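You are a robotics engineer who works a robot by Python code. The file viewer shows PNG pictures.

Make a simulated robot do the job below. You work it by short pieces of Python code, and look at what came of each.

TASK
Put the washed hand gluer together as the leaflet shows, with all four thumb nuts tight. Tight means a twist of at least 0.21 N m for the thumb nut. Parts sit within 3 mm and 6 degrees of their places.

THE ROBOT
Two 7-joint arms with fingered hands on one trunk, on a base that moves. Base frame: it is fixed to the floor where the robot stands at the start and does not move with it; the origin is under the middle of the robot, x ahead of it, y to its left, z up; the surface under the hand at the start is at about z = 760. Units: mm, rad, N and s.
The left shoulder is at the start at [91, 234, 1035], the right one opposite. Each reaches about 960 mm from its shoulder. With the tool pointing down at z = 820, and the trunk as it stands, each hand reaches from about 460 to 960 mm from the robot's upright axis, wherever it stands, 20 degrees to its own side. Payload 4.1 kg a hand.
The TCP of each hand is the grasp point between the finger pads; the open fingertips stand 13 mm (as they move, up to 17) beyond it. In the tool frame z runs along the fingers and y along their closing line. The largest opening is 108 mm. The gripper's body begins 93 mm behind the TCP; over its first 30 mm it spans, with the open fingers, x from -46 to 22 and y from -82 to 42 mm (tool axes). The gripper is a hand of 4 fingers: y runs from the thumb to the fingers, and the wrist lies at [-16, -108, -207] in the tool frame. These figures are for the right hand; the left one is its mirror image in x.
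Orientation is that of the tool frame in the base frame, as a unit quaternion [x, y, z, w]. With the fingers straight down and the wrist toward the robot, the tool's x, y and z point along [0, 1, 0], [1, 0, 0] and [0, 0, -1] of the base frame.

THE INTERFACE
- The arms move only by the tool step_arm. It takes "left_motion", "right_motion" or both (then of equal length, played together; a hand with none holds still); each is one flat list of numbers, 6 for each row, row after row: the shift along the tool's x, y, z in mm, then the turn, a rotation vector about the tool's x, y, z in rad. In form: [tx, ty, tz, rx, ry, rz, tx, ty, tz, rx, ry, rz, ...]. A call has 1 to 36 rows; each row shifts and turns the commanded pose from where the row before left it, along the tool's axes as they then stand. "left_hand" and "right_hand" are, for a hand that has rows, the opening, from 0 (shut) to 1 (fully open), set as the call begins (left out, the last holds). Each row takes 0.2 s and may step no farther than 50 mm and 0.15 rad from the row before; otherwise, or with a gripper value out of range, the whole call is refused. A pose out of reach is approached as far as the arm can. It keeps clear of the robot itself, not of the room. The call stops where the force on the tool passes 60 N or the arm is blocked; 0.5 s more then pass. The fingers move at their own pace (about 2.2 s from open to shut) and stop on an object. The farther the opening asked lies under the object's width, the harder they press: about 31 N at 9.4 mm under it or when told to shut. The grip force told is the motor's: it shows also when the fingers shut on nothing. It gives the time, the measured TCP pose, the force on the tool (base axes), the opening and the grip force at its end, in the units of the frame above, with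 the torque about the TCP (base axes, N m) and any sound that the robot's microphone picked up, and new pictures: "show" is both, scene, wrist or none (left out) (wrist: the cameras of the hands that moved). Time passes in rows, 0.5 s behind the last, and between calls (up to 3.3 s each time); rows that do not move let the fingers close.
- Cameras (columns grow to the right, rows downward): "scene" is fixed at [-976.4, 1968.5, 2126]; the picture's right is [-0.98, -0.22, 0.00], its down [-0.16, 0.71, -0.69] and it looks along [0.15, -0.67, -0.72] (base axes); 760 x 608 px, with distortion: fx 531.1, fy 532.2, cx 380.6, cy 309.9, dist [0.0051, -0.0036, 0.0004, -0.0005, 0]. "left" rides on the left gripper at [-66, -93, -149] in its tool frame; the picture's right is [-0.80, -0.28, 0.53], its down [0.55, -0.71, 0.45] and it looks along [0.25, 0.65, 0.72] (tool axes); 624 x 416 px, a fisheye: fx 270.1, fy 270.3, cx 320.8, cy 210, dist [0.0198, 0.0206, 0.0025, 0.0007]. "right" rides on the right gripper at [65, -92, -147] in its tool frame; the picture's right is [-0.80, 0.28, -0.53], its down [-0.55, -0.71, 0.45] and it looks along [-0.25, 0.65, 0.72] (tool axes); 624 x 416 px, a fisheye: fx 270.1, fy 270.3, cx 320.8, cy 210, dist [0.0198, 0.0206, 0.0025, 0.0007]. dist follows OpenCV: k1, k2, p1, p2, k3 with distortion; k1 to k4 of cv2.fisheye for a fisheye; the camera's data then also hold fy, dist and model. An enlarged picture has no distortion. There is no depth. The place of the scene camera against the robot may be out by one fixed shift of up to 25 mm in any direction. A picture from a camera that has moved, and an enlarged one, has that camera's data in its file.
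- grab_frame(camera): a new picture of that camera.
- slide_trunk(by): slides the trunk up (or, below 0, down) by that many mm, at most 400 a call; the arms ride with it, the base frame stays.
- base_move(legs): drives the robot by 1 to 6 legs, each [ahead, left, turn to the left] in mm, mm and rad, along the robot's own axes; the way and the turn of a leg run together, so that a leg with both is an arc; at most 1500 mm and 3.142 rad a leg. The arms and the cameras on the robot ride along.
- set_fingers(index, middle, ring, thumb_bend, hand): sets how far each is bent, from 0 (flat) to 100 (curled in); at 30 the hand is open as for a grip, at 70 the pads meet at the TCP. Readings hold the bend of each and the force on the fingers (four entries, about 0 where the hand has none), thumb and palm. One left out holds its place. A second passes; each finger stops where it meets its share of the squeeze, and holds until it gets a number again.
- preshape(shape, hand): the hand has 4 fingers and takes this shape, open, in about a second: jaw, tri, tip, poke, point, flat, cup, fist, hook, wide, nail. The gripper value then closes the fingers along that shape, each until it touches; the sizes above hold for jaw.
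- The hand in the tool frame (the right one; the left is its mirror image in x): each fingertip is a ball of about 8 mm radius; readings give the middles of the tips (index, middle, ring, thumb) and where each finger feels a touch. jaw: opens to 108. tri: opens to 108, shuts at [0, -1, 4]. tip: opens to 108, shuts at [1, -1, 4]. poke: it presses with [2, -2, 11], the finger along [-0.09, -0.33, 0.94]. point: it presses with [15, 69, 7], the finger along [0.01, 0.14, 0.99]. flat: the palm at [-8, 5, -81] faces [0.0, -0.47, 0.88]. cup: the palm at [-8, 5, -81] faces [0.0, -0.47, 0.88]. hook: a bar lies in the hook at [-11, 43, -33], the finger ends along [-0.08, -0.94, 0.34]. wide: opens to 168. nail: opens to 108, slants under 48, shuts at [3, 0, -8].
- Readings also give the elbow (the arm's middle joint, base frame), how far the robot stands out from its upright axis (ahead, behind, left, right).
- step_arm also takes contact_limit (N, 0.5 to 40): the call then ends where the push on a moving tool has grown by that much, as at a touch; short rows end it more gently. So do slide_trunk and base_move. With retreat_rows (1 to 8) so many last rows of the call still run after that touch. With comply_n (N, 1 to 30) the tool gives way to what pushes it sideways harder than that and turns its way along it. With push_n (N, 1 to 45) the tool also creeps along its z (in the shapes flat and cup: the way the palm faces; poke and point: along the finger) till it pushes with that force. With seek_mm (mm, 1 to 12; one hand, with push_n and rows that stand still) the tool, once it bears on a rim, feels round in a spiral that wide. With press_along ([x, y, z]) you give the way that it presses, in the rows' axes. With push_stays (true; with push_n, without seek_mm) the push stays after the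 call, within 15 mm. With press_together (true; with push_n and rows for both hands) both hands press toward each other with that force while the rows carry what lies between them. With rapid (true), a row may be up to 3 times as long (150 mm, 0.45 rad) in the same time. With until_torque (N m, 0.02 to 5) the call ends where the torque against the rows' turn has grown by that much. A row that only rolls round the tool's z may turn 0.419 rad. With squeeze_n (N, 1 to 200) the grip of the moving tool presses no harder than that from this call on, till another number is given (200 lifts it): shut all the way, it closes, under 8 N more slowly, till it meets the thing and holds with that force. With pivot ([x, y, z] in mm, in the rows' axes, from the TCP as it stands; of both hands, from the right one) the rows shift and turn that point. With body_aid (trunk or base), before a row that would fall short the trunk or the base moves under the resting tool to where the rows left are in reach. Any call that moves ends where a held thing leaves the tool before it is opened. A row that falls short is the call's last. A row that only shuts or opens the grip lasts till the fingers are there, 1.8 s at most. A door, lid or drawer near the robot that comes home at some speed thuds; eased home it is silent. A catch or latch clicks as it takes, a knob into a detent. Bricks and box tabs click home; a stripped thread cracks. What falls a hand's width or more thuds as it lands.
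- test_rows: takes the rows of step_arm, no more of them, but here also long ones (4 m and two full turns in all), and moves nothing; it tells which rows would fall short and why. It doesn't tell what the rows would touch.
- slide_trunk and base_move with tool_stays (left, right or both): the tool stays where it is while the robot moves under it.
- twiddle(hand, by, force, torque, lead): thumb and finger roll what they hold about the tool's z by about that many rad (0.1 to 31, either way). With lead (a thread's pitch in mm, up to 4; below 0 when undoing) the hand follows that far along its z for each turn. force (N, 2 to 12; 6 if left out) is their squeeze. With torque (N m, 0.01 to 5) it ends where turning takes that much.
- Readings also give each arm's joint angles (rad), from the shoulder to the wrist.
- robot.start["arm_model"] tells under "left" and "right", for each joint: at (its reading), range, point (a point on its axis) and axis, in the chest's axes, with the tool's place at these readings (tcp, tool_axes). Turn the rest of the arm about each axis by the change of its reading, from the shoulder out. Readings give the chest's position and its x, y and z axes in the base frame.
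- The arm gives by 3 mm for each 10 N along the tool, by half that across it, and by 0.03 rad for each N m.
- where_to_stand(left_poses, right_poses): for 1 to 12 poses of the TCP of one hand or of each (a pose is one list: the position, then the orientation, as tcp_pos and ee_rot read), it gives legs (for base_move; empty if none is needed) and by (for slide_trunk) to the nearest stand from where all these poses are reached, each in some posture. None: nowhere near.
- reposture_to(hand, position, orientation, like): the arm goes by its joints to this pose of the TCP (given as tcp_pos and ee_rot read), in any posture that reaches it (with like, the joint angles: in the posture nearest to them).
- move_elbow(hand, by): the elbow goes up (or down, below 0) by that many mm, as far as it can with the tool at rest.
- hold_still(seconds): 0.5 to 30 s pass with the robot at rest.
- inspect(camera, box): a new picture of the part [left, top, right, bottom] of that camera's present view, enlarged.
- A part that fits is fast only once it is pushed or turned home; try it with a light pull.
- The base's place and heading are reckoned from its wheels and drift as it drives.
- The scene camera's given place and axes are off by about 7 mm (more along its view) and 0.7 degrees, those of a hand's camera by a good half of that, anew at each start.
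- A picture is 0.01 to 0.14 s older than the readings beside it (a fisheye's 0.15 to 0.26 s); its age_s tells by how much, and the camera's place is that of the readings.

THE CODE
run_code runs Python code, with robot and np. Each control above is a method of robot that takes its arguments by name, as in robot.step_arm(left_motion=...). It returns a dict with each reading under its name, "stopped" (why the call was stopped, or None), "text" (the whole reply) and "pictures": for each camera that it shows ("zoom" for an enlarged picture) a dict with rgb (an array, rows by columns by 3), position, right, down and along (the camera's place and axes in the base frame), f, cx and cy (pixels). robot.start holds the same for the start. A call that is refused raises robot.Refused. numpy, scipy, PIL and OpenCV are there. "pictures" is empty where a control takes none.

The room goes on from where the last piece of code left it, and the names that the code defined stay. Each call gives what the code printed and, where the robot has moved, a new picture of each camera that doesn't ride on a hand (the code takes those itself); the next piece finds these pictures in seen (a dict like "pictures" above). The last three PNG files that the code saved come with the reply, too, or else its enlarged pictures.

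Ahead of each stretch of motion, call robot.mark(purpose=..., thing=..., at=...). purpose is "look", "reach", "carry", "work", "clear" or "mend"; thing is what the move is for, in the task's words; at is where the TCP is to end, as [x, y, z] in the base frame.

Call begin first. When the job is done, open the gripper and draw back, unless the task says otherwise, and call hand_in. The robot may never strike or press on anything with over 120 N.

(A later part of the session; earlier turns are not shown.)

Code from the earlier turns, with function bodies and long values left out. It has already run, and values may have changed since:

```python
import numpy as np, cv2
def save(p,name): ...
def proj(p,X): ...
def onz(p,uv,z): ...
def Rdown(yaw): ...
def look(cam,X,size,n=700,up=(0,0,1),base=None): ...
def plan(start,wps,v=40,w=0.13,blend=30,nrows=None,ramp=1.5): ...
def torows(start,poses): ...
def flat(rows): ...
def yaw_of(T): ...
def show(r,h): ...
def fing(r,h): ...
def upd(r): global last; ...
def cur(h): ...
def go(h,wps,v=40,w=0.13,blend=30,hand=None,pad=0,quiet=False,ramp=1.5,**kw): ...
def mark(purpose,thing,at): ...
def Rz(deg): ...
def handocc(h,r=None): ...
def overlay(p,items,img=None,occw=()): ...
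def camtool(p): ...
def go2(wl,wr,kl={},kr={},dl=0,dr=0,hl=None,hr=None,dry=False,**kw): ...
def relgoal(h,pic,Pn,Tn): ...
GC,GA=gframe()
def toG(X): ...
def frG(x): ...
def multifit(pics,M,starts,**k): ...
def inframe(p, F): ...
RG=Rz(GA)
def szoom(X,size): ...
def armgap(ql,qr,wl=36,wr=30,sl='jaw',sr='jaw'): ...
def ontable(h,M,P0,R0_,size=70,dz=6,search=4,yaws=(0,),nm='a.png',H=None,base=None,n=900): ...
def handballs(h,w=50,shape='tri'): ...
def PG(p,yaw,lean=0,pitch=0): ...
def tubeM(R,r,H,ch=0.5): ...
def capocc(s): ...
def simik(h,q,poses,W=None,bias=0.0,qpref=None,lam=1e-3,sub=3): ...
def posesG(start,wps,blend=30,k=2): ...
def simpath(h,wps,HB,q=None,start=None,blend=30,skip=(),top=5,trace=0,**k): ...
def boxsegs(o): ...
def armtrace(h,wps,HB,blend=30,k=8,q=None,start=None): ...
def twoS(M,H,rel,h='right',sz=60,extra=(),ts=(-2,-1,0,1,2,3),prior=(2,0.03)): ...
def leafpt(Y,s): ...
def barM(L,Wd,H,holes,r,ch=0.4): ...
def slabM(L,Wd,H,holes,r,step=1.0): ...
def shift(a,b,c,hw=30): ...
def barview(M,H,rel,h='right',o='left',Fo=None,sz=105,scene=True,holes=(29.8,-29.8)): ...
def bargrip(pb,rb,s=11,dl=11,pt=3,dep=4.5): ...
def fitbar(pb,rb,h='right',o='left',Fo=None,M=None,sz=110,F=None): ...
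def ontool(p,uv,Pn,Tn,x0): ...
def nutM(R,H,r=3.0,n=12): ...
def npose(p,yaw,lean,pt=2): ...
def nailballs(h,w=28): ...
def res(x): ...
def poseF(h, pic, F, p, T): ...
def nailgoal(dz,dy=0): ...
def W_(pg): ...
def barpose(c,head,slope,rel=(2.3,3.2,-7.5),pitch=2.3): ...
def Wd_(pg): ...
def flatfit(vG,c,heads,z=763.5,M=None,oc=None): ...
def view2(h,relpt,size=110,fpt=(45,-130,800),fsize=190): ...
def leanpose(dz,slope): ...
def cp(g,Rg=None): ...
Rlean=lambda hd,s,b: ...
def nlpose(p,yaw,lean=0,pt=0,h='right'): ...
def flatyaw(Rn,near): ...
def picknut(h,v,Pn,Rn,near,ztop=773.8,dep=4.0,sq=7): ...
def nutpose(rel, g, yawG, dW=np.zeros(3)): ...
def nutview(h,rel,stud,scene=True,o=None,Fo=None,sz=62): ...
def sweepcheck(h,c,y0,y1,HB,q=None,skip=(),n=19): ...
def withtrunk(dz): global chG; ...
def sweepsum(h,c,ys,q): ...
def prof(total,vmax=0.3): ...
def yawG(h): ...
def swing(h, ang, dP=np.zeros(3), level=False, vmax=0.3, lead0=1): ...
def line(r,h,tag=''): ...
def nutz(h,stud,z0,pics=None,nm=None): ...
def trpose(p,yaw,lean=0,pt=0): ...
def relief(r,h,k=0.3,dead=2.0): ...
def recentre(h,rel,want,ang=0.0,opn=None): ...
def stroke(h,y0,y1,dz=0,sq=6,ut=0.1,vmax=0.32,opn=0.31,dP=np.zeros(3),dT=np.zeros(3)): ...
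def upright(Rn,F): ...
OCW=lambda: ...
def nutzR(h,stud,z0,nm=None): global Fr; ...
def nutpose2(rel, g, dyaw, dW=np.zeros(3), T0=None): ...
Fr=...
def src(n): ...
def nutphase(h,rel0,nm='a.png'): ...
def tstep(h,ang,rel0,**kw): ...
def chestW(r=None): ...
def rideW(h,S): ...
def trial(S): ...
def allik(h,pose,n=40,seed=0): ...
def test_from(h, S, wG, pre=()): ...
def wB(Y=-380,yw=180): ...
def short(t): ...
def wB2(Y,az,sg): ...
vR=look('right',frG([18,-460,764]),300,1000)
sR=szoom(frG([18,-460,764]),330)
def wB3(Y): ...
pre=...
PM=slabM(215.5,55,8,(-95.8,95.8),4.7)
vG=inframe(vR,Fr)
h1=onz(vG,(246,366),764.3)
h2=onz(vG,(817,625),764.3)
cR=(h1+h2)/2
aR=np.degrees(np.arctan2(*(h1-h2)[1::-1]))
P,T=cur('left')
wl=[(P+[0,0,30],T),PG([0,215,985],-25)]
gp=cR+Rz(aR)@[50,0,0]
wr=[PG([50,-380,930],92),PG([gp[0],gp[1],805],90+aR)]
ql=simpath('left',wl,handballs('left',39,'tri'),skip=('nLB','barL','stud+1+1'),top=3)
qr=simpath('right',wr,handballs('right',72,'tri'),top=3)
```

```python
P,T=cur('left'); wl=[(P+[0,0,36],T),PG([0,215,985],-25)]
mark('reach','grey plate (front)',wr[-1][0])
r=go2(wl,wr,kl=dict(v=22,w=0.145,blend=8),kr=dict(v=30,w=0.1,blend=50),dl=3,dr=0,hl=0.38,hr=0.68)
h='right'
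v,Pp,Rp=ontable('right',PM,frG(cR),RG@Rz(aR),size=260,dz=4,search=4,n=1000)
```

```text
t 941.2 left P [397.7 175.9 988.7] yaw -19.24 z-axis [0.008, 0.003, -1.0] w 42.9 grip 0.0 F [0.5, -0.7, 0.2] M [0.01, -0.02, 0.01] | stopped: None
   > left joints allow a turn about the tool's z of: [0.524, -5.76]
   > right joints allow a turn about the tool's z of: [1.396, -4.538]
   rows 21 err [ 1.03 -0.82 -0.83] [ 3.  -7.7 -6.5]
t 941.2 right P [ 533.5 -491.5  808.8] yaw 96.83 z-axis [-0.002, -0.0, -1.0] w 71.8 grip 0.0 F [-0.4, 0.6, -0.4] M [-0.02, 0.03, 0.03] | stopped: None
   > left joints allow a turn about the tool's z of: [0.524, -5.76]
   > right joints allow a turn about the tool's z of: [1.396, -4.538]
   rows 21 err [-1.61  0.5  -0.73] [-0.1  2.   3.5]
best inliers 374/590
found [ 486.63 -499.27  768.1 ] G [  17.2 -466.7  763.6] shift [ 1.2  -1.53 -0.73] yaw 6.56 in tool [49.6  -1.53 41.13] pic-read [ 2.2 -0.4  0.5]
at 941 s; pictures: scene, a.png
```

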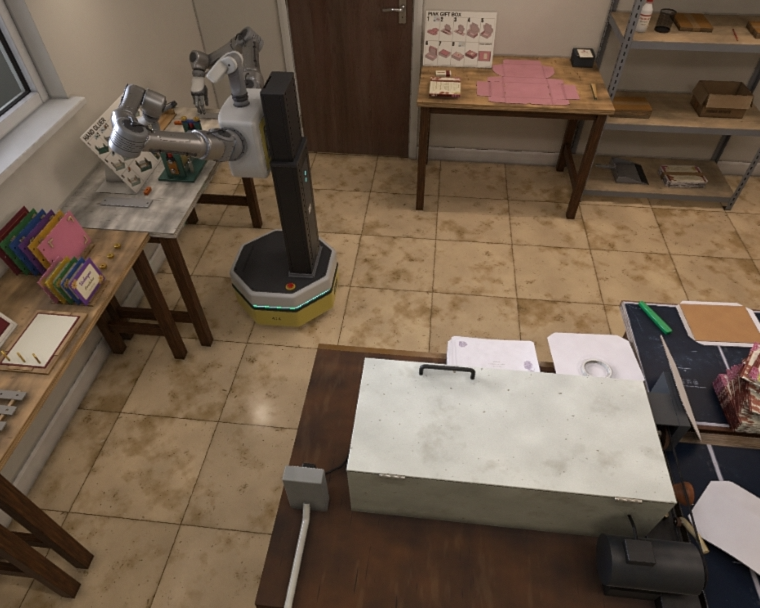

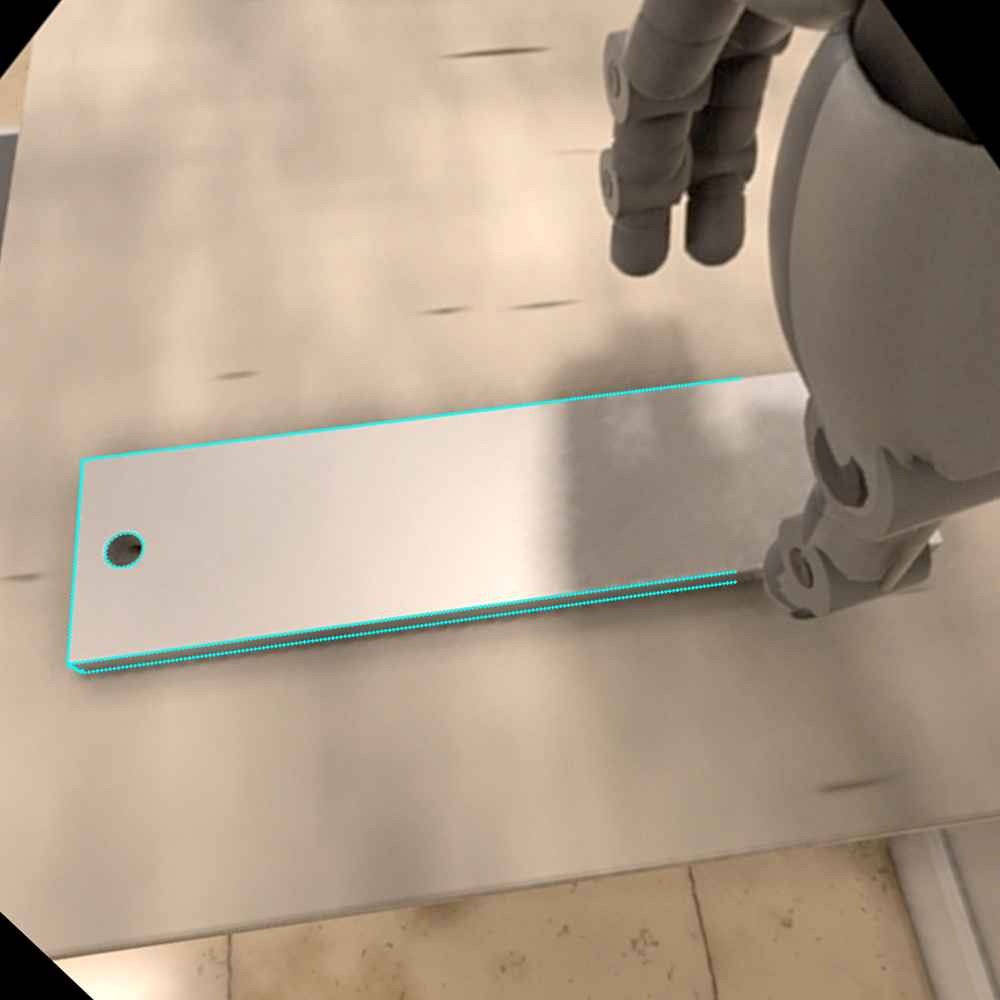

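```python
ve=look('right',frG([-127,-380,756]),300,1000); save(ve['rgb'],'b.png')
ya=np.degrees(np.arctan2(Rp[1,0],Rp[0,0])); Tn=Rdown(ya+90); gB=relgoal(h,v,Pp+Rp@[50,0,0]+[0,0,3.5],Tn); gA=(gB[0]+[0,0,14],gB[1])
r=go(h,[gA],v=14,w=0.05,ramp=1,quiet=True); r=go(h,[gB],v=4,w=0.05,ramp=1,contact_limit=3,pad=1); fing(r,h)
v,Pp,Rp=ontable('right',PM,Pp,Rp,size=240,dz=4,search=3,n=1000)
```

```text
t 943.9 right P [ 534.2 -491.8  772.2] yaw 96.38 z-axis [-0.0, 0.006, -1.0] w 72.3 grip 0.1 F [0.4, -0.8, 2.9] M [0.12, -0.04, -0.03] | stopped: stopped in row 6 (right hand): the force on the tool changed by as much as was asked; the commanded pose now lies on the row's line, as far along as the tool got
   > right joints allow a turn about the tool's z of: [1.222, -4.538]
   > stopped in row 6 (right hand): the force on the tool changed by as much as was asked; the commanded pose now lies on the row's line, as far along as the tool got
   rows 6 err [0.16 1.4  1.11] [ 7.5 -2.9 -3.3]
   tips [[9.6, 43.8, 3.7], [-9.8, 43.6, 3.5], [-27.0, -7.7, -59.9], [-5.2, -44.4, 3.0]] ff [0.0, 2.4, 0.0, 0.0, 0.0, 0.0] bend [43.0, 43.0, 95.0, 43.0] q [1.471, 1.695, -2.133, 1.379, -0.414, 1.243, 0.997]
best inliers 375/577
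found [ 484.83 -498.49  769.25] G [  15.5 -465.7  764.7] shift [-1.8   0.78  1.15] yaw 6.70 in tool [50.03 -1.73  4.81] pic-read [0.2 0.5 1.9]
at 944 s; pictures: scene, b.png, a.png
```

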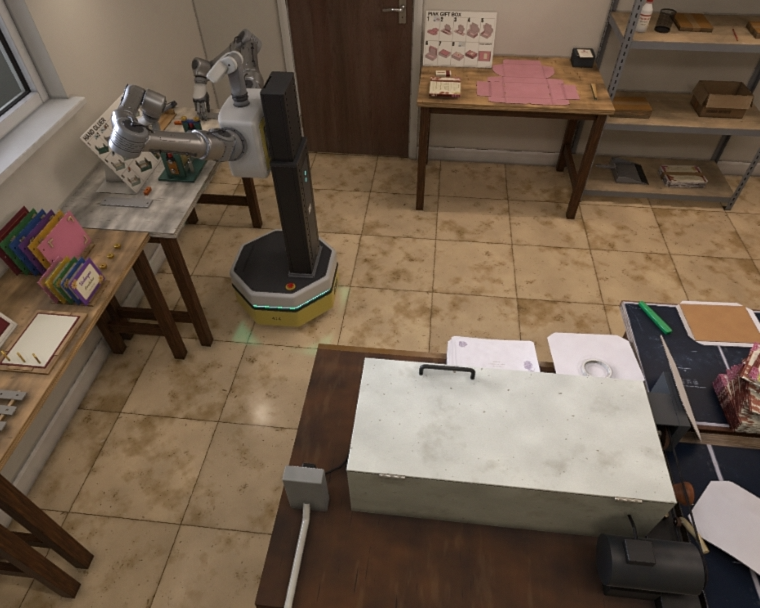

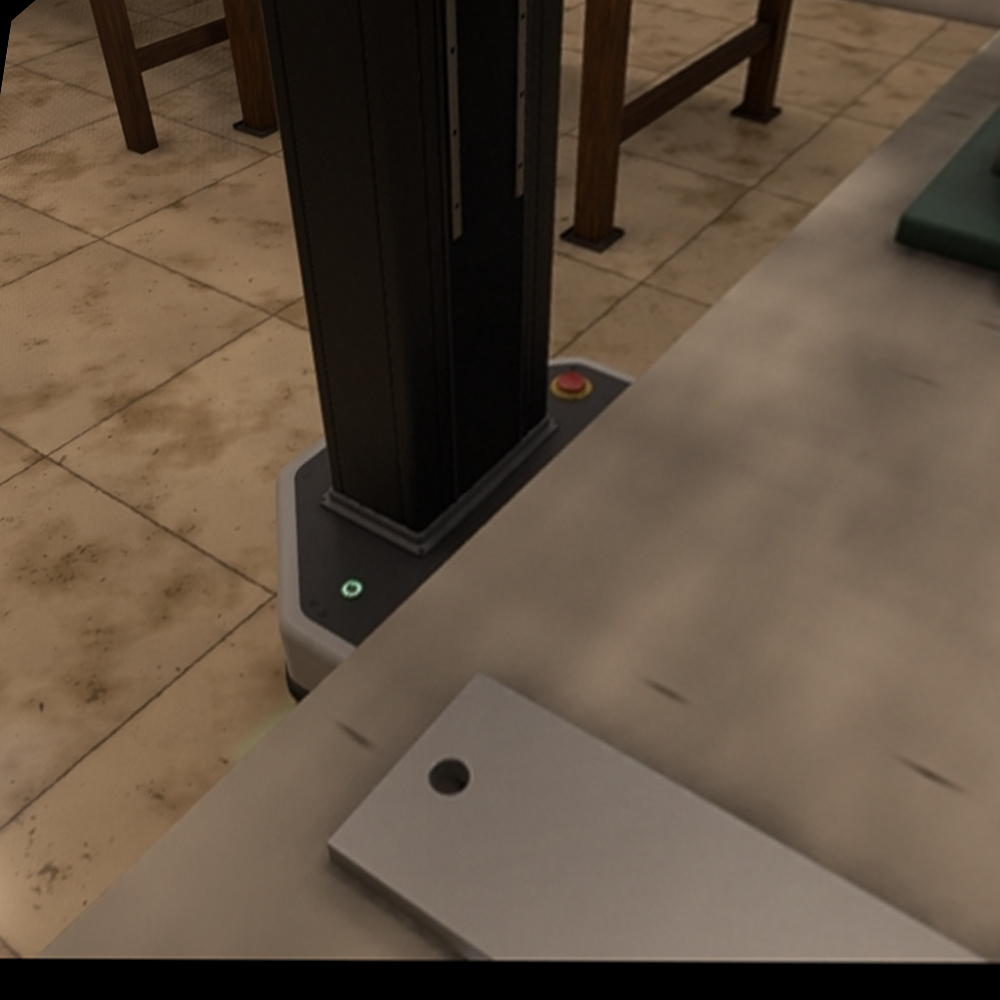

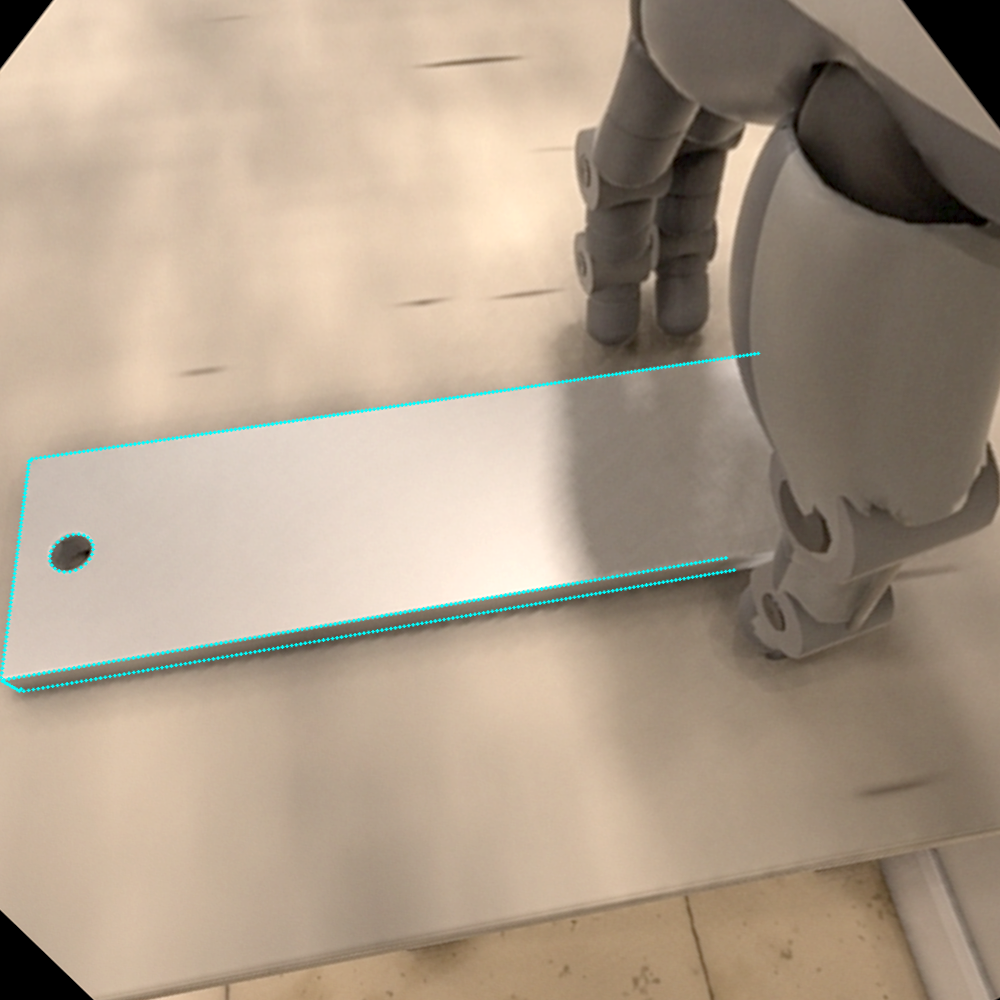

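```python
for uv in ((45,957),(355,650),(632,383),(850,175),(998,40)): print(np.round(toG(onz(ve,uv,760.1)),1))
mark('work','grey plate (front)',cur(h)[0])
r=upd(robot.step_arm(right_motion=flat(np.vstack([[[0,-1.2,-0.4,0,0,0]],np.zeros((3,6))])),right_hand=0.0,squeeze_n=14)); show(r,h); fing(r,h); print(r['right_touch'])
v,Pp,Rp=ontable('right',PM,Pp,Rp,size=240,dz=4,search=3,n=1000)
```

```text
[-123.3 -543.9  755.6]
[-124.7 -448.1  755.6]
[-124.7 -305.1  755.6]
[-123.8 -106.6  755.6]
[-119.7  117.   755.6]
t 945.2 right P [ 534.9 -492.3  773.2] yaw 96.38 z-axis [-0.0, 0.004, -1.0] w 53.4 grip 13.7 F [0.6, -0.1, 1.8] M [0.01, 0.01, -0.03] | stopped: None
   > right joints allow a turn about the tool's z of: [1.222, -4.538]
   tips [[8.7, 32.9, 4.4], [-9.9, 33.1, 4.3], [-27.0, -7.7, -59.9], [-2.6, -35.7, 2.4]] ff [0.8, 1.9, 0.1, 0.0, 1.9, 0.1] bend [51.0, 51.0, 95.0, 49.0] q [1.473, 1.695, -2.133, 1.377, -0.415, 1.244, 0.997]
[[10.3, 26.6, 5.7], [-11.4, 28.6, 8.8], None, [-3.0, -29.0, 4.7]]
best inliers 354/558
found [ 484.9  -498.39  769.08] G [  15.6 -465.7  764.5] shift [ 0.07  0.1  -0.17] yaw 6.71 in tool [49.85 -0.96  5.21] pic-read [-0.5  0.4  1.1]
at 945 s; pictures: scene, a.png
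```

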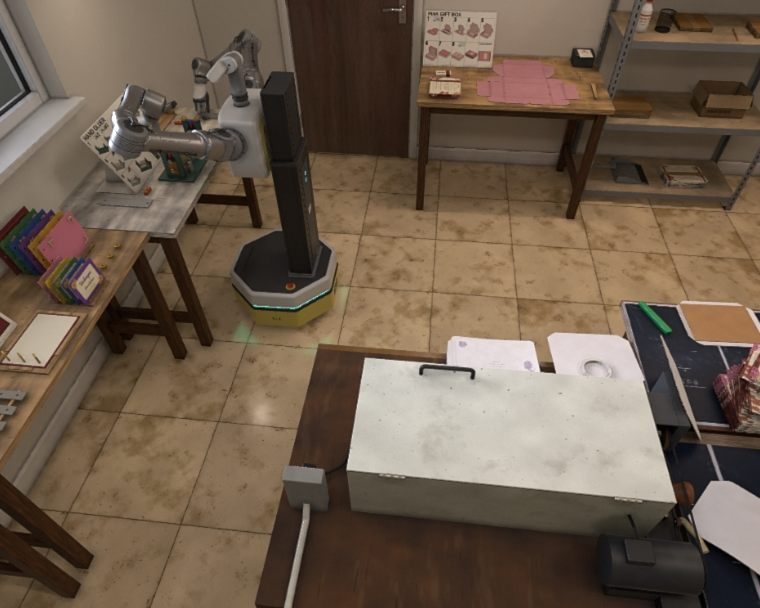

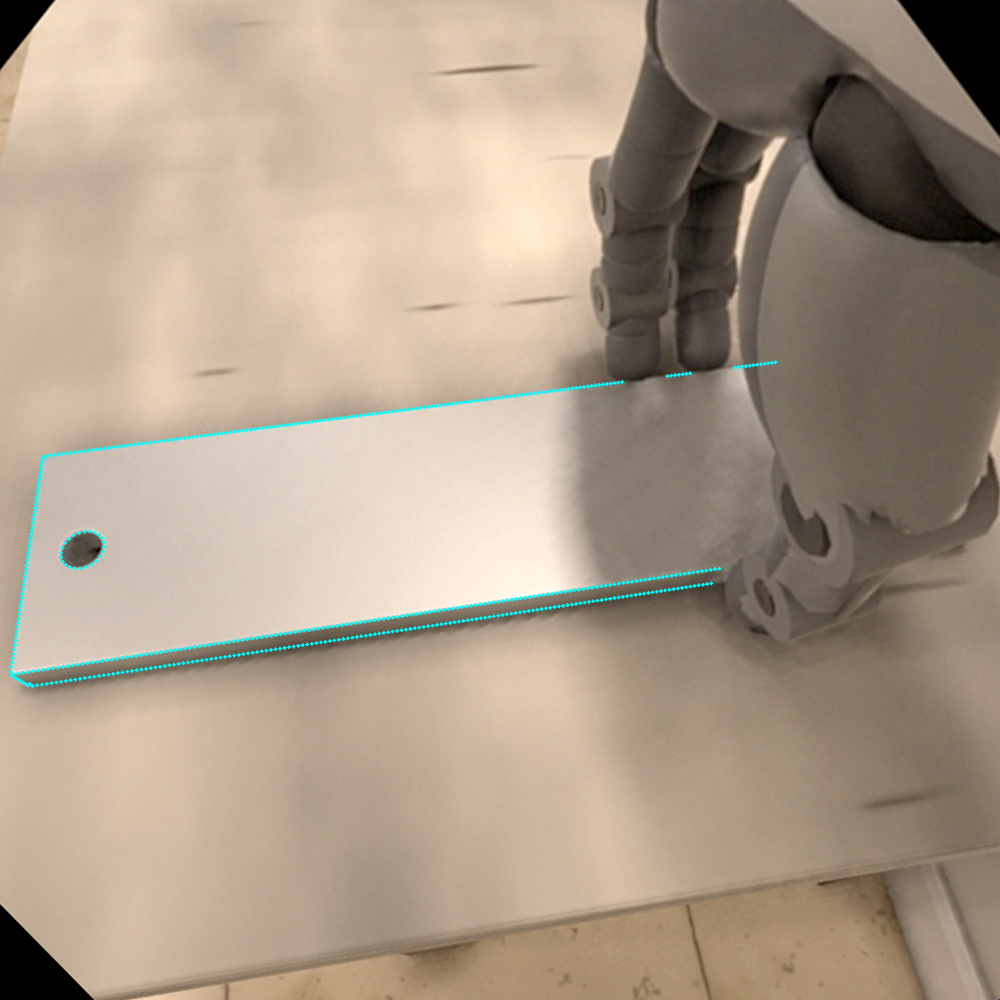

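```python
P,T=cur(h); Pc,Tc=camtool(v); relP=(Tc.T@(Pp-Pc),Tc.T@Rp)
c0=toG(P+T@relP[0]); R0g=RG.T@T@relP[1]; a0=np.degrees(np.arctan2(R0g[1,0],R0g[0,0])); print(c0,a0)
def slidepose(c,a):
    Rz_=Rz(a-a0); return frG(np.r_[c[:2],c0[2]])+Rz_@(P-frG(c0))+[0,0,-0.4],Rz_@Rdown(yaw_of(T))
n0=c0-Rz(a0)@[107.7,0,0]; n1=np.array([-98,-440,c0[2]])
wps=[slidepose(n0*(1-t)+n1*t+Rz(a0+(90-a0)*t)@[107.7,0,0],a0+(90-a0)*t) for t in np.linspace(0,1,7)[1:]]
simpath(h,wps,handballs(h,55,'tri'),skip=('plateR','table'),top=3)
mark('carry','grey plate (front)',wps[-1][0])
rows=np.vstack([np.zeros((1,6)),plan(cur(h),wps,v=15,w=0.1,blend=20,ramp=2.5),np.zeros((1,6))]); print(len(rows))
r=upd(robot.step_arm(right_motion=flat(rows))); show(r,h); fing(r,h); print(r['right_touch'])
P1,T1=cur(h); v,Pp,Rp=ontable('right',PM,P1+T1@relP[0],T1@relP[1],size=250,dz=4,search=5,yaws=(0,-3,-6),n=1000)
```

```text
[  16.1  -466.08  763.44] 0.5840144639388449
clear [(73.8, 'knob', 52, [-99, -282, 768]), (75.1, 'nRF', 52, [-99, -282, 768]), (79.9, 'barR', 52, [-99, -282, 768])] margin 0.38 err 0.0 [ 1.66  1.56 -2.09  2.14 -1.11  1.45  0.65]
23
t 950.3 right P [ 353.7 -329.   778.5] yaw -174.44 z-axis [0.003, 0.0, -1.0] w 39.5 grip 13.3 F [5.7, -2.1, 17.2] M [-0.02, -0.11, -0.17] | stopped: None
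   > right joints allow a turn about the tool's z of: [2.443, -1.396]
   tips [[8.6, 21.3, 2.7], [-8.5, 24.8, 2.9], [-26.8, -5.6, -71.1], [-2.8, -31.2, 3.7]] ff [10.6, 5.4, 0.0, 0.1, 19.0, 0.0] bend [60.0, 58.0, 100.0, 55.0] q [1.66, 1.581, -2.07, 2.147, -1.11, 1.47, 0.656]
[[9.6, 21.5, 11.0], [-6.9, 23.1, 11.3], None, [-7.5, -32.3, 11.0]]
best inliers 304/530
found [ 361.71 -376.86  768.64] G [ -93.9 -331.7  764.1] shift [ 2.23  1.66 -4.67] yaw 96.64 in tool [49.89 -3.7  10.64] pic-read [-0.6  1.4  0.7]
at 950 s; pictures: scene, a.png
```

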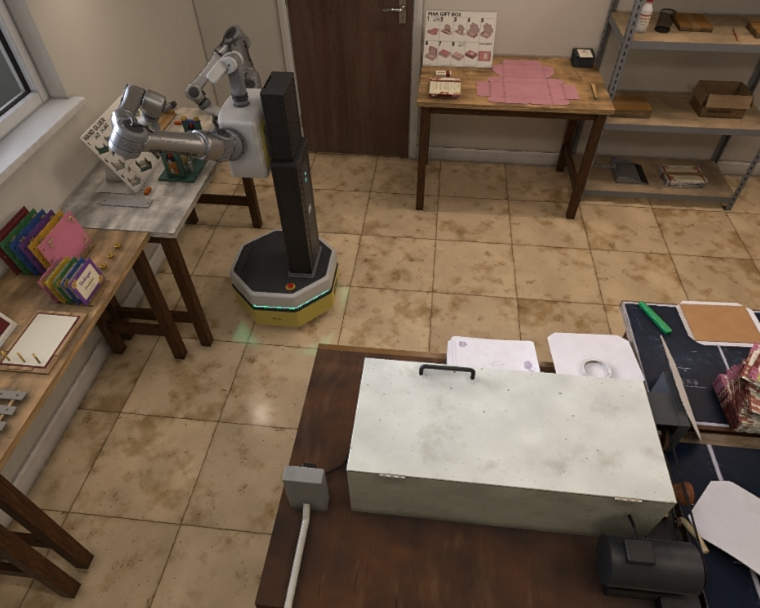

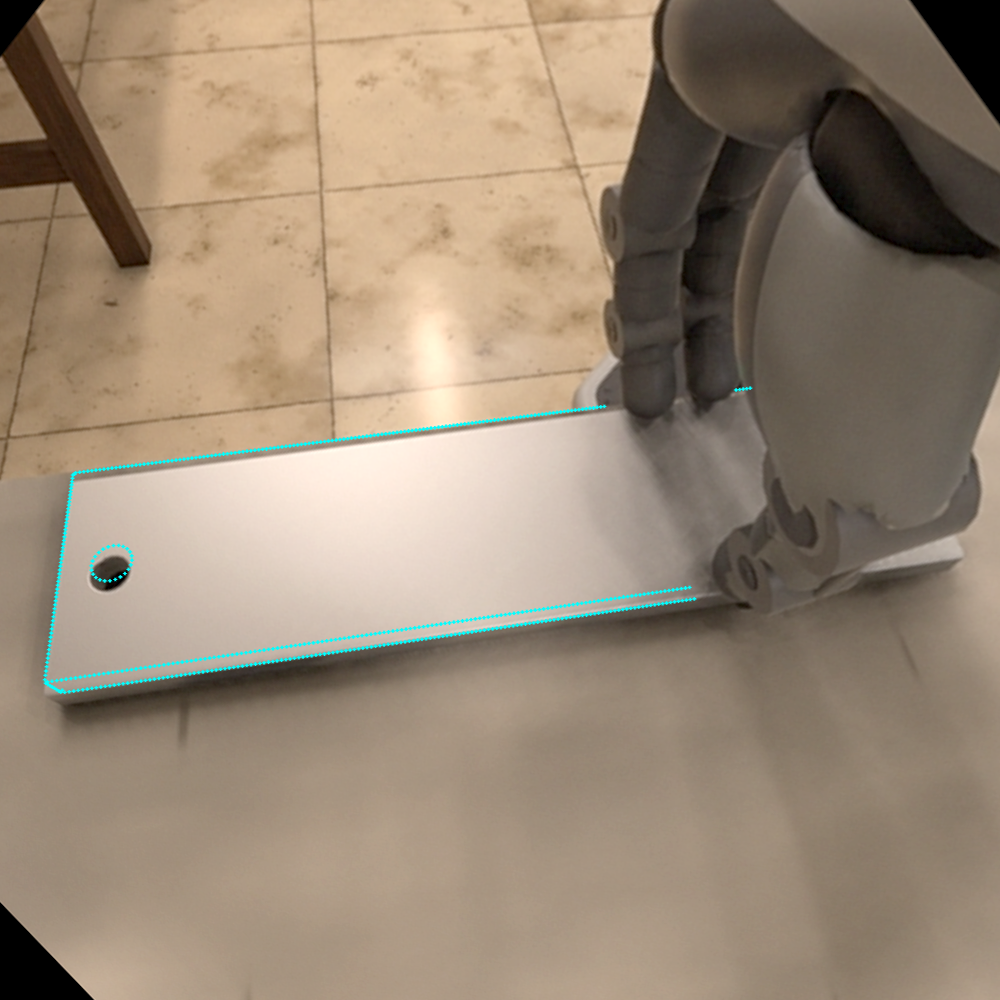

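```python
zt=768.6
A=[onz(v,uv,zt) for uv in ((72,481),(45,693),(110,573.5),(600,413),(690,598))]; E=[onz(v,uv,zt-8) for uv in ((0,480),(200,456),(570,409))]
print(np.round([toG(x) for x in A],1)); print(np.round([toG(x) for x in E],1))
Pp,Rp=multifit(v,PM,[(Pp+RG@[2.8,0,0],Rp)],prior=(1,[0.003,0.003,0.02]),search=0,depth=0,occw=handocc(h)); print(toG(Pp),np.degrees(np.arctan2(Rp[1,0],Rp[0,0]))-GA)
save(overlay(v,[(PM,Pp,Rp)],occw=handocc(h)),'a.png')
vz=look(h,Pp+RG@[-27,-90,-4],70,900); save(vz['rgb'],'b.png')
```

```text
[[-118.4 -439.9  764.1]
 [ -63.3 -439.2  764.1]
 [ -90.6 -427.9  764.1]
 [-119.3 -302.5  764.1]
 [ -64.  -293.   764.1]]
[[-127.1 -463.4  756.1]
 [-127.  -410.9  756.1]
 [-127.5 -308.4  756.1]]
best inliers 378/525
[ -90.51 -330.87  765.75] 90.60884966755171
at 950 s; pictures: a.png, b.png
```

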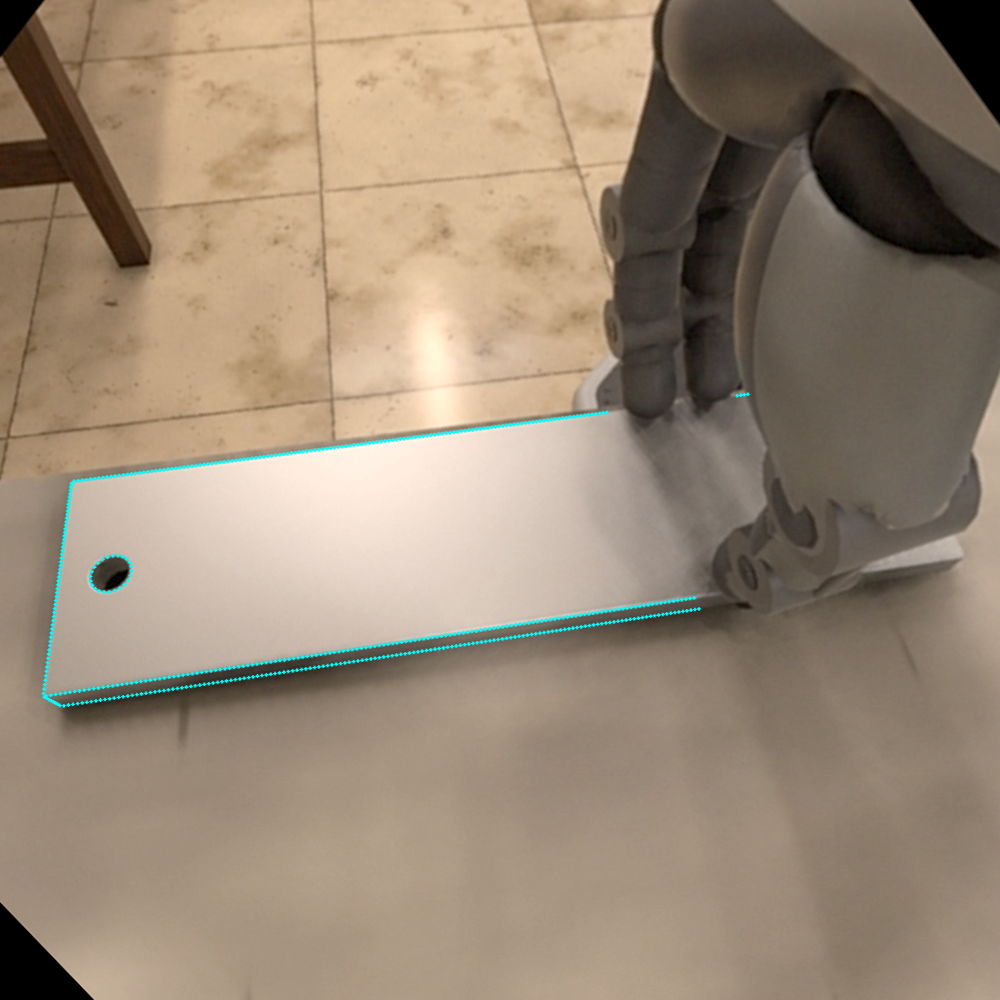

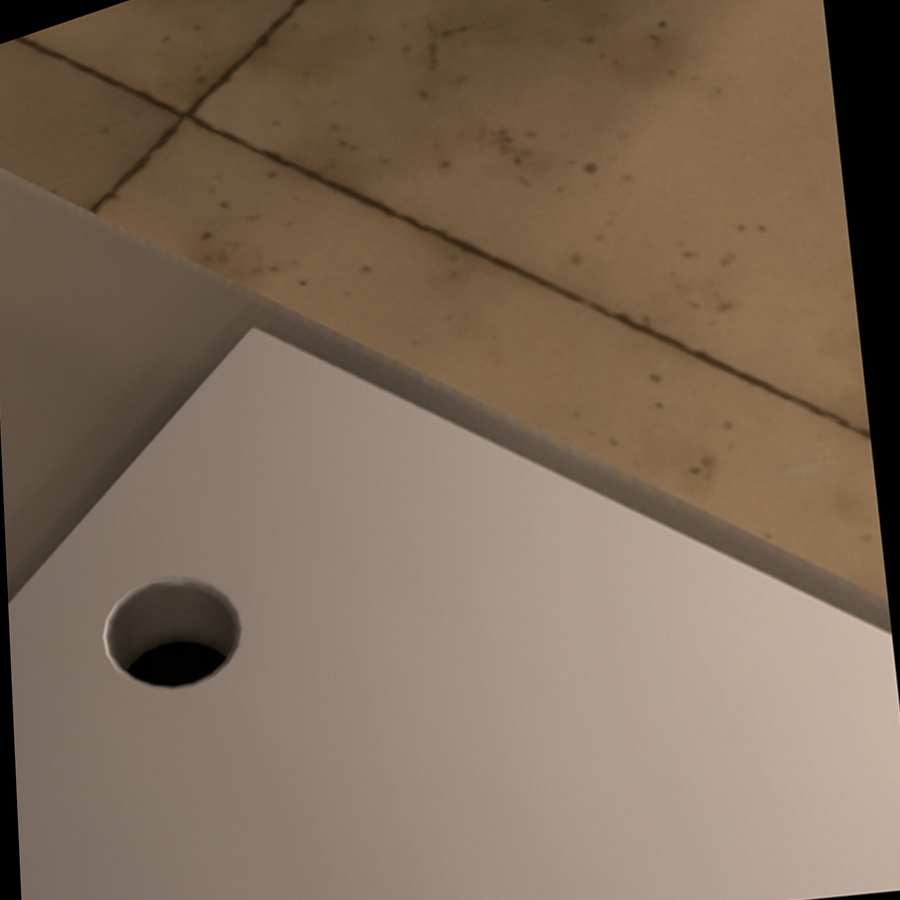

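```python
P,T=cur(h); Pcmd=P-[0,0,5.3]+RG@[-0.8,0,0]; Tn=RG@Rdown(180)
pc=frG([-91.3,-331.5,764.1]); gq=pc-Tn@np.array([-5,-3,0]); gq[2]=774.3
rows=np.vstack([plan((Pcmd,T),[(Pcmd+[0,0,10],T),(np.r_[gq[:2]*0.85+Pcmd[:2]*0.15,783.0],Tn),(gq,Tn)],v=11,w=0.05,blend=4,ramp=1.5),np.zeros((1,6))]); print(len(rows))
mark('reach','grey plate (front)',gq)
r=upd(robot.step_arm(right_motion=flat(rows),right_hand=0.7)); show(r,h); fing(r,h); print(np.round(cur(h)[0]-gq,1))
def plateedge(P0,R0_,nm='a.png'):
    v=look(h,P0+RG@[-5,-45,-4],190,1000); Pc,Tc=camtool(v)
    P_,R_=multifit(v,PM,[(P0+RG@[d,0,0],R0_) for d in (-3,-1.5,0,1.5,3)],prior=(1.5,[0.003,0.003,0.03]),search=0,depth=0,occw=handocc(h))
    print('plate G',np.round(toG(P_),1),'yaw %.2f'%(np.degrees(np.arctan2(R_[1,0],R_[0,0]))-GA),'in tool',np.round(Tc.T@(P_-Pc),1))
    im=np.asarray(overlay(v,[(PM,P_,R_)],occw=handocc(h))).copy(); zt=toG(P_)[2]-8
    for X,col in ((-127.3,(255,0,255)),):
        for uv in proj(v,np.array([frG([X,y,zt]) for y in np.arange(-520,-440,4)])): cv2.circle(im,tuple(np.round(uv).astype(int).tolist()),1,col,-1)
    save(im,nm); return v,P_,R_
v,Pp,Rp=plateedge(pc,Rp)
```

```text
9
t 952.2 right P [ 361.5 -382.3  772.8] yaw -173.79 z-axis [-0.006, -0.0, -1.0] w 76.3 grip 0.0 F [0.9, 1.0, -0.2] M [-0.01, -0.02, -0.01] | stopped: None
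   > right joints allow a turn about the tool's z of: [2.618, -1.571]
   tips [[9.7, 46.2, 5.5], [-9.0, 45.4, 4.2], [-27.6, -8.6, -59.9], [-5.8, -46.1, 3.6]] ff [0.0, 0.0, 0.0, 0.1, 0.0, 0.0] bend [42.0, 42.0, 95.0, 42.0] q [1.63, 1.677, -2.068, 2.066, -1.166, 1.552, 0.501]
[-0.3 -0.6 -1.5]
best inliers 335/428
plate G [ -92.6 -332.9  761.5] yaw 91.52 in tool [-1.9 -2.3  7.2]
at 952 s; pictures: scene, a.png
```

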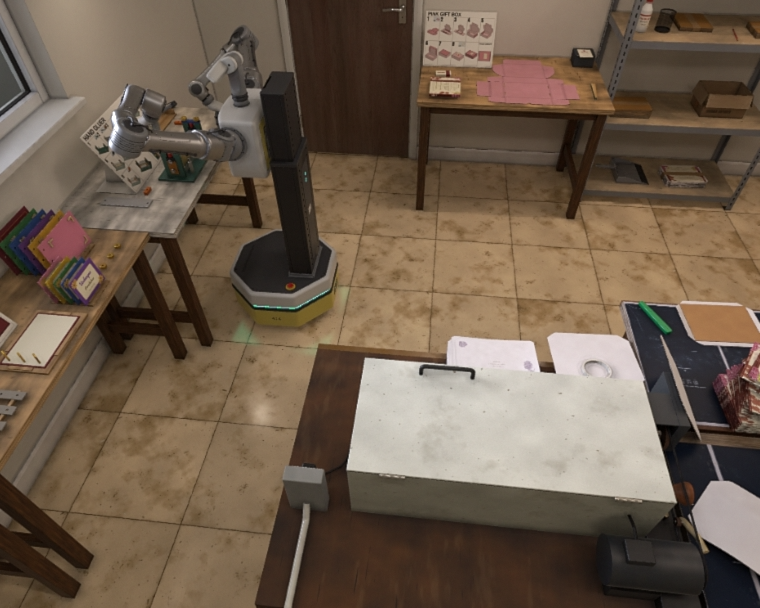

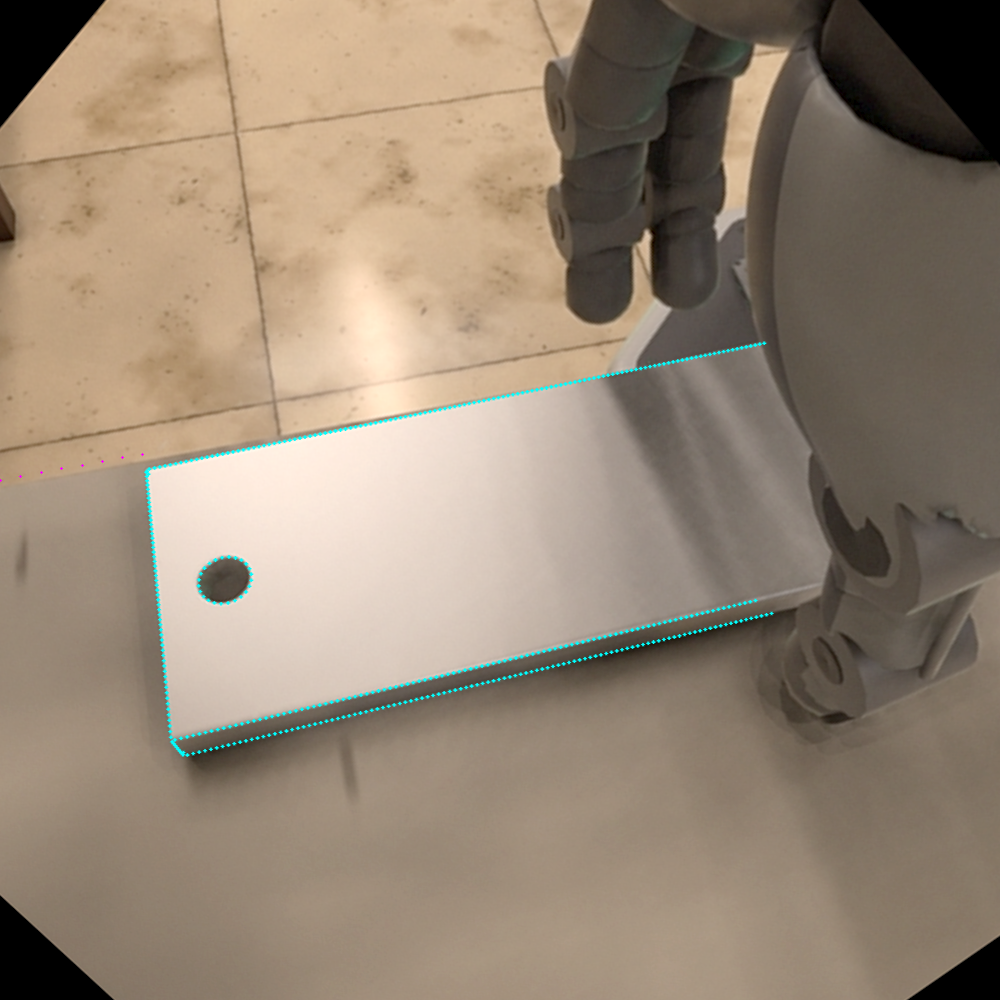

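```python
P,T=cur(h); mark('carry','grey plate (front)',P+T@[10,28.3,0])
rows=np.vstack([plan((P,T),[(P+T@[10,8,0.6],T),(P+T@[10,28.3,0.6],T)],v=6,blend=3,ramp=1.5),np.zeros((1,6))])
r=upd(robot.step_arm(right_motion=flat(rows))); show(r,h); fing(r,h)
v,Pp,Rp=plateedge(Pp+RG@[-19,0,0],Rp)
```

```text
t 953.9 right P [ 333.4 -395.5  773.2] yaw -173.63 z-axis [0.002, -0.004, -1.0] w 75.5 grip 0.0 F [1.0, 0.7, -0.3] M [-0.01, -0.01, -0.02] | stopped: None
   > right joints allow a turn about the tool's z of: [2.793, -1.222]
   tips [[9.7, 46.2, 5.5], [-9.0, 45.4, 4.2], [-27.6, -8.6, -59.9], [-5.8, -46.1, 3.6]] ff [0.1, 0.1, 0.0, 0.0, 0.7, 0.1] bend [42.0, 42.0, 95.0, 43.0] q [1.614, 1.761, -2.07, 2.128, -1.211, 1.56, 0.494]
best inliers 108/384
plate G [-113.8 -332.2  763.5] yaw 91.06 in tool [-14.4 -10.7   4.8]
at 954 s; pictures: scene, a.png
```

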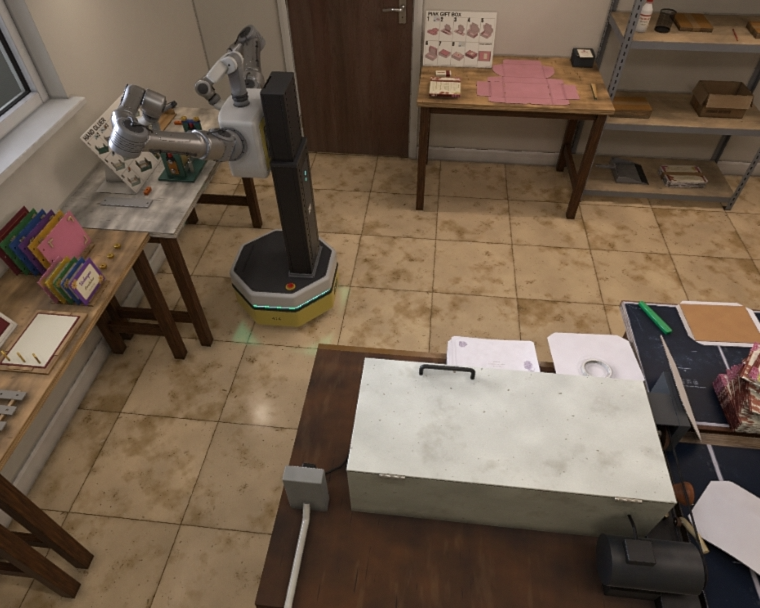

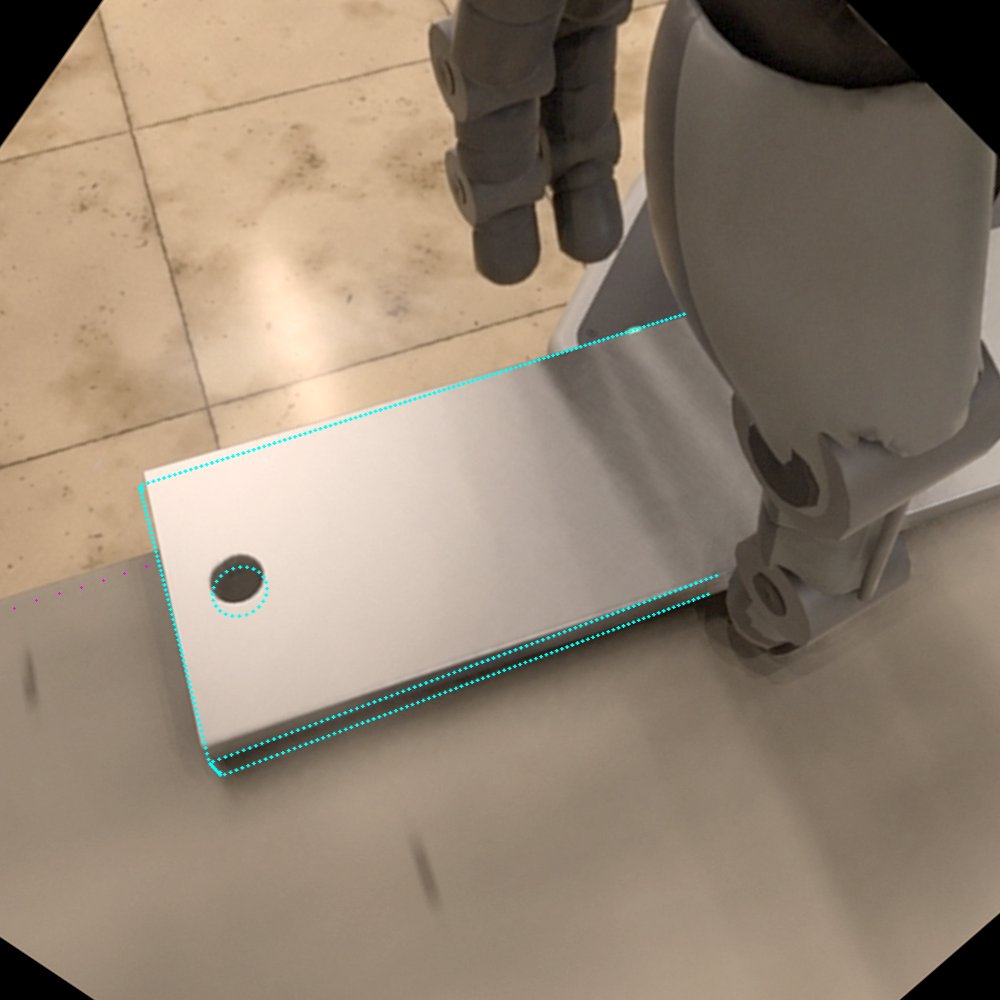

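```python
Pp,Rp=multifit(v,PM,[(Pp+RG@[d,0,0],Rz(a)@Rp) for d in (-1,0,1) for a in (-1,-2,-3)],prior=(1.5,[0.003,0.003,0.03]),search=0,depth=0,occw=handocc(h)); print(toG(Pp),np.degrees(np.arctan2(Rp[1,0],Rp[0,0]))-GA)
E=[toG(onz(v,uv,Pp[2]-8)) for uv in ((0,597),(155,551))]; print(np.round(E,1), 'middle inside the edge by %.1f'%(toG(Pp)[0]-np.mean(E,0)[0]))
save(overlay(v,[(PM,Pp,Rp)],occw=handocc(h)),'a.png')
sR=szoom(Pp,300); save(sR['rgb'],'b.png')
```

```text
best inliers 301/382
[-113.08 -332.03  763.18] 89.06189251968634
[[-130.5 -470.2  755.2]
 [-130.  -441.9  755.2]] middle inside the edge by 17.2
at 954 s; pictures: a.png, b.png
```

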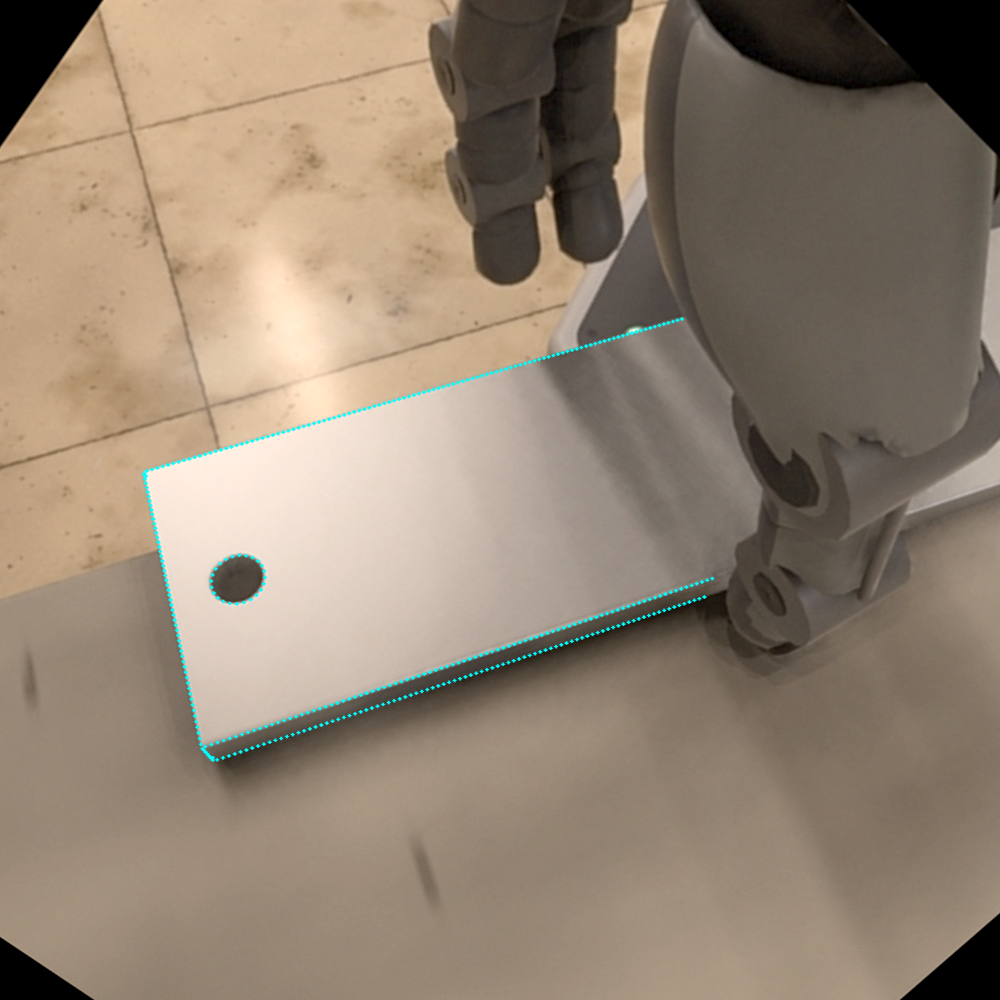

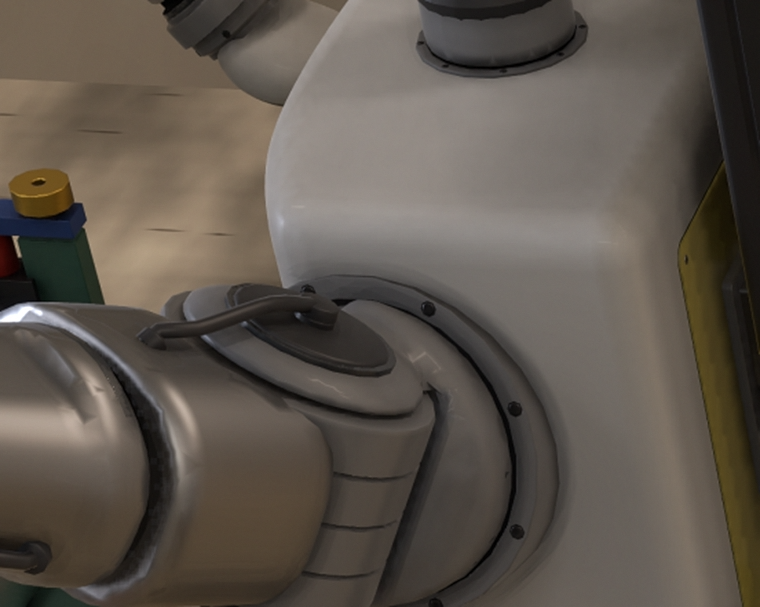

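```python
P,T=cur(h)
rows=np.array([[-2,1.5,0,0,0,0],[-3,2.5,0,0,0,0],[-2,2.5,0,0,0,0],[-1,1.3,0,0,0,0],[0]*6])
r=upd(robot.step_arm(right_motion=flat(rows))); show(r,h); fing(r,h)
v=look(h,Pp+RG@[-12,-70,-4],230,1000); Pc,Tc=camtool(v)
Pp,Rp=multifit(v,PM,[(Pp+RG@[d-8,0,0],Rz(a)@Rp) for d in (-2,0,2) for a in (0,-1,-2)],prior=(1.5,[0.003,0.003,0.03]),search=0,depth=0,occw=handocc(h)); print(toG(Pp),np.degrees(np.arctan2(Rp[1,0],Rp[0,0]))-GA,np.round(Tc.T@(Pp-Pc),1))
save(overlay(v,[(PM,Pp,Rp)],occw=handocc(h)),'a.png')
```

```text
t 955.4 right P [ 326.3 -388.2  773.8] yaw -173.63 z-axis [0.0, -0.006, -1.0] w 74.3 grip 0.0 F [0.8, 0.1, 0.4] M [-0.03, -0.02, -0.01] | stopped: None
   > right joints allow a turn about the tool's z of: [2.793, -1.222]
   tips [[9.7, 46.2, 5.5], [-9.0, 45.4, 4.2], [-27.6, -8.6, -59.9], [-5.4, -45.0, 2.6]] ff [0.0, 0.0, 0.1, 0.0, 0.5, 0.0] bend [42.0, 42.0, 95.0, 43.0] q [1.611, 1.761, -2.068, 2.161, -1.213, 1.548, 0.525]
best inliers 234/408
[-120.89 -332.63  763.79] 88.84402300771826 [-4.5 -9.8  4.9]
at 955 s; pictures: scene, a.png
```

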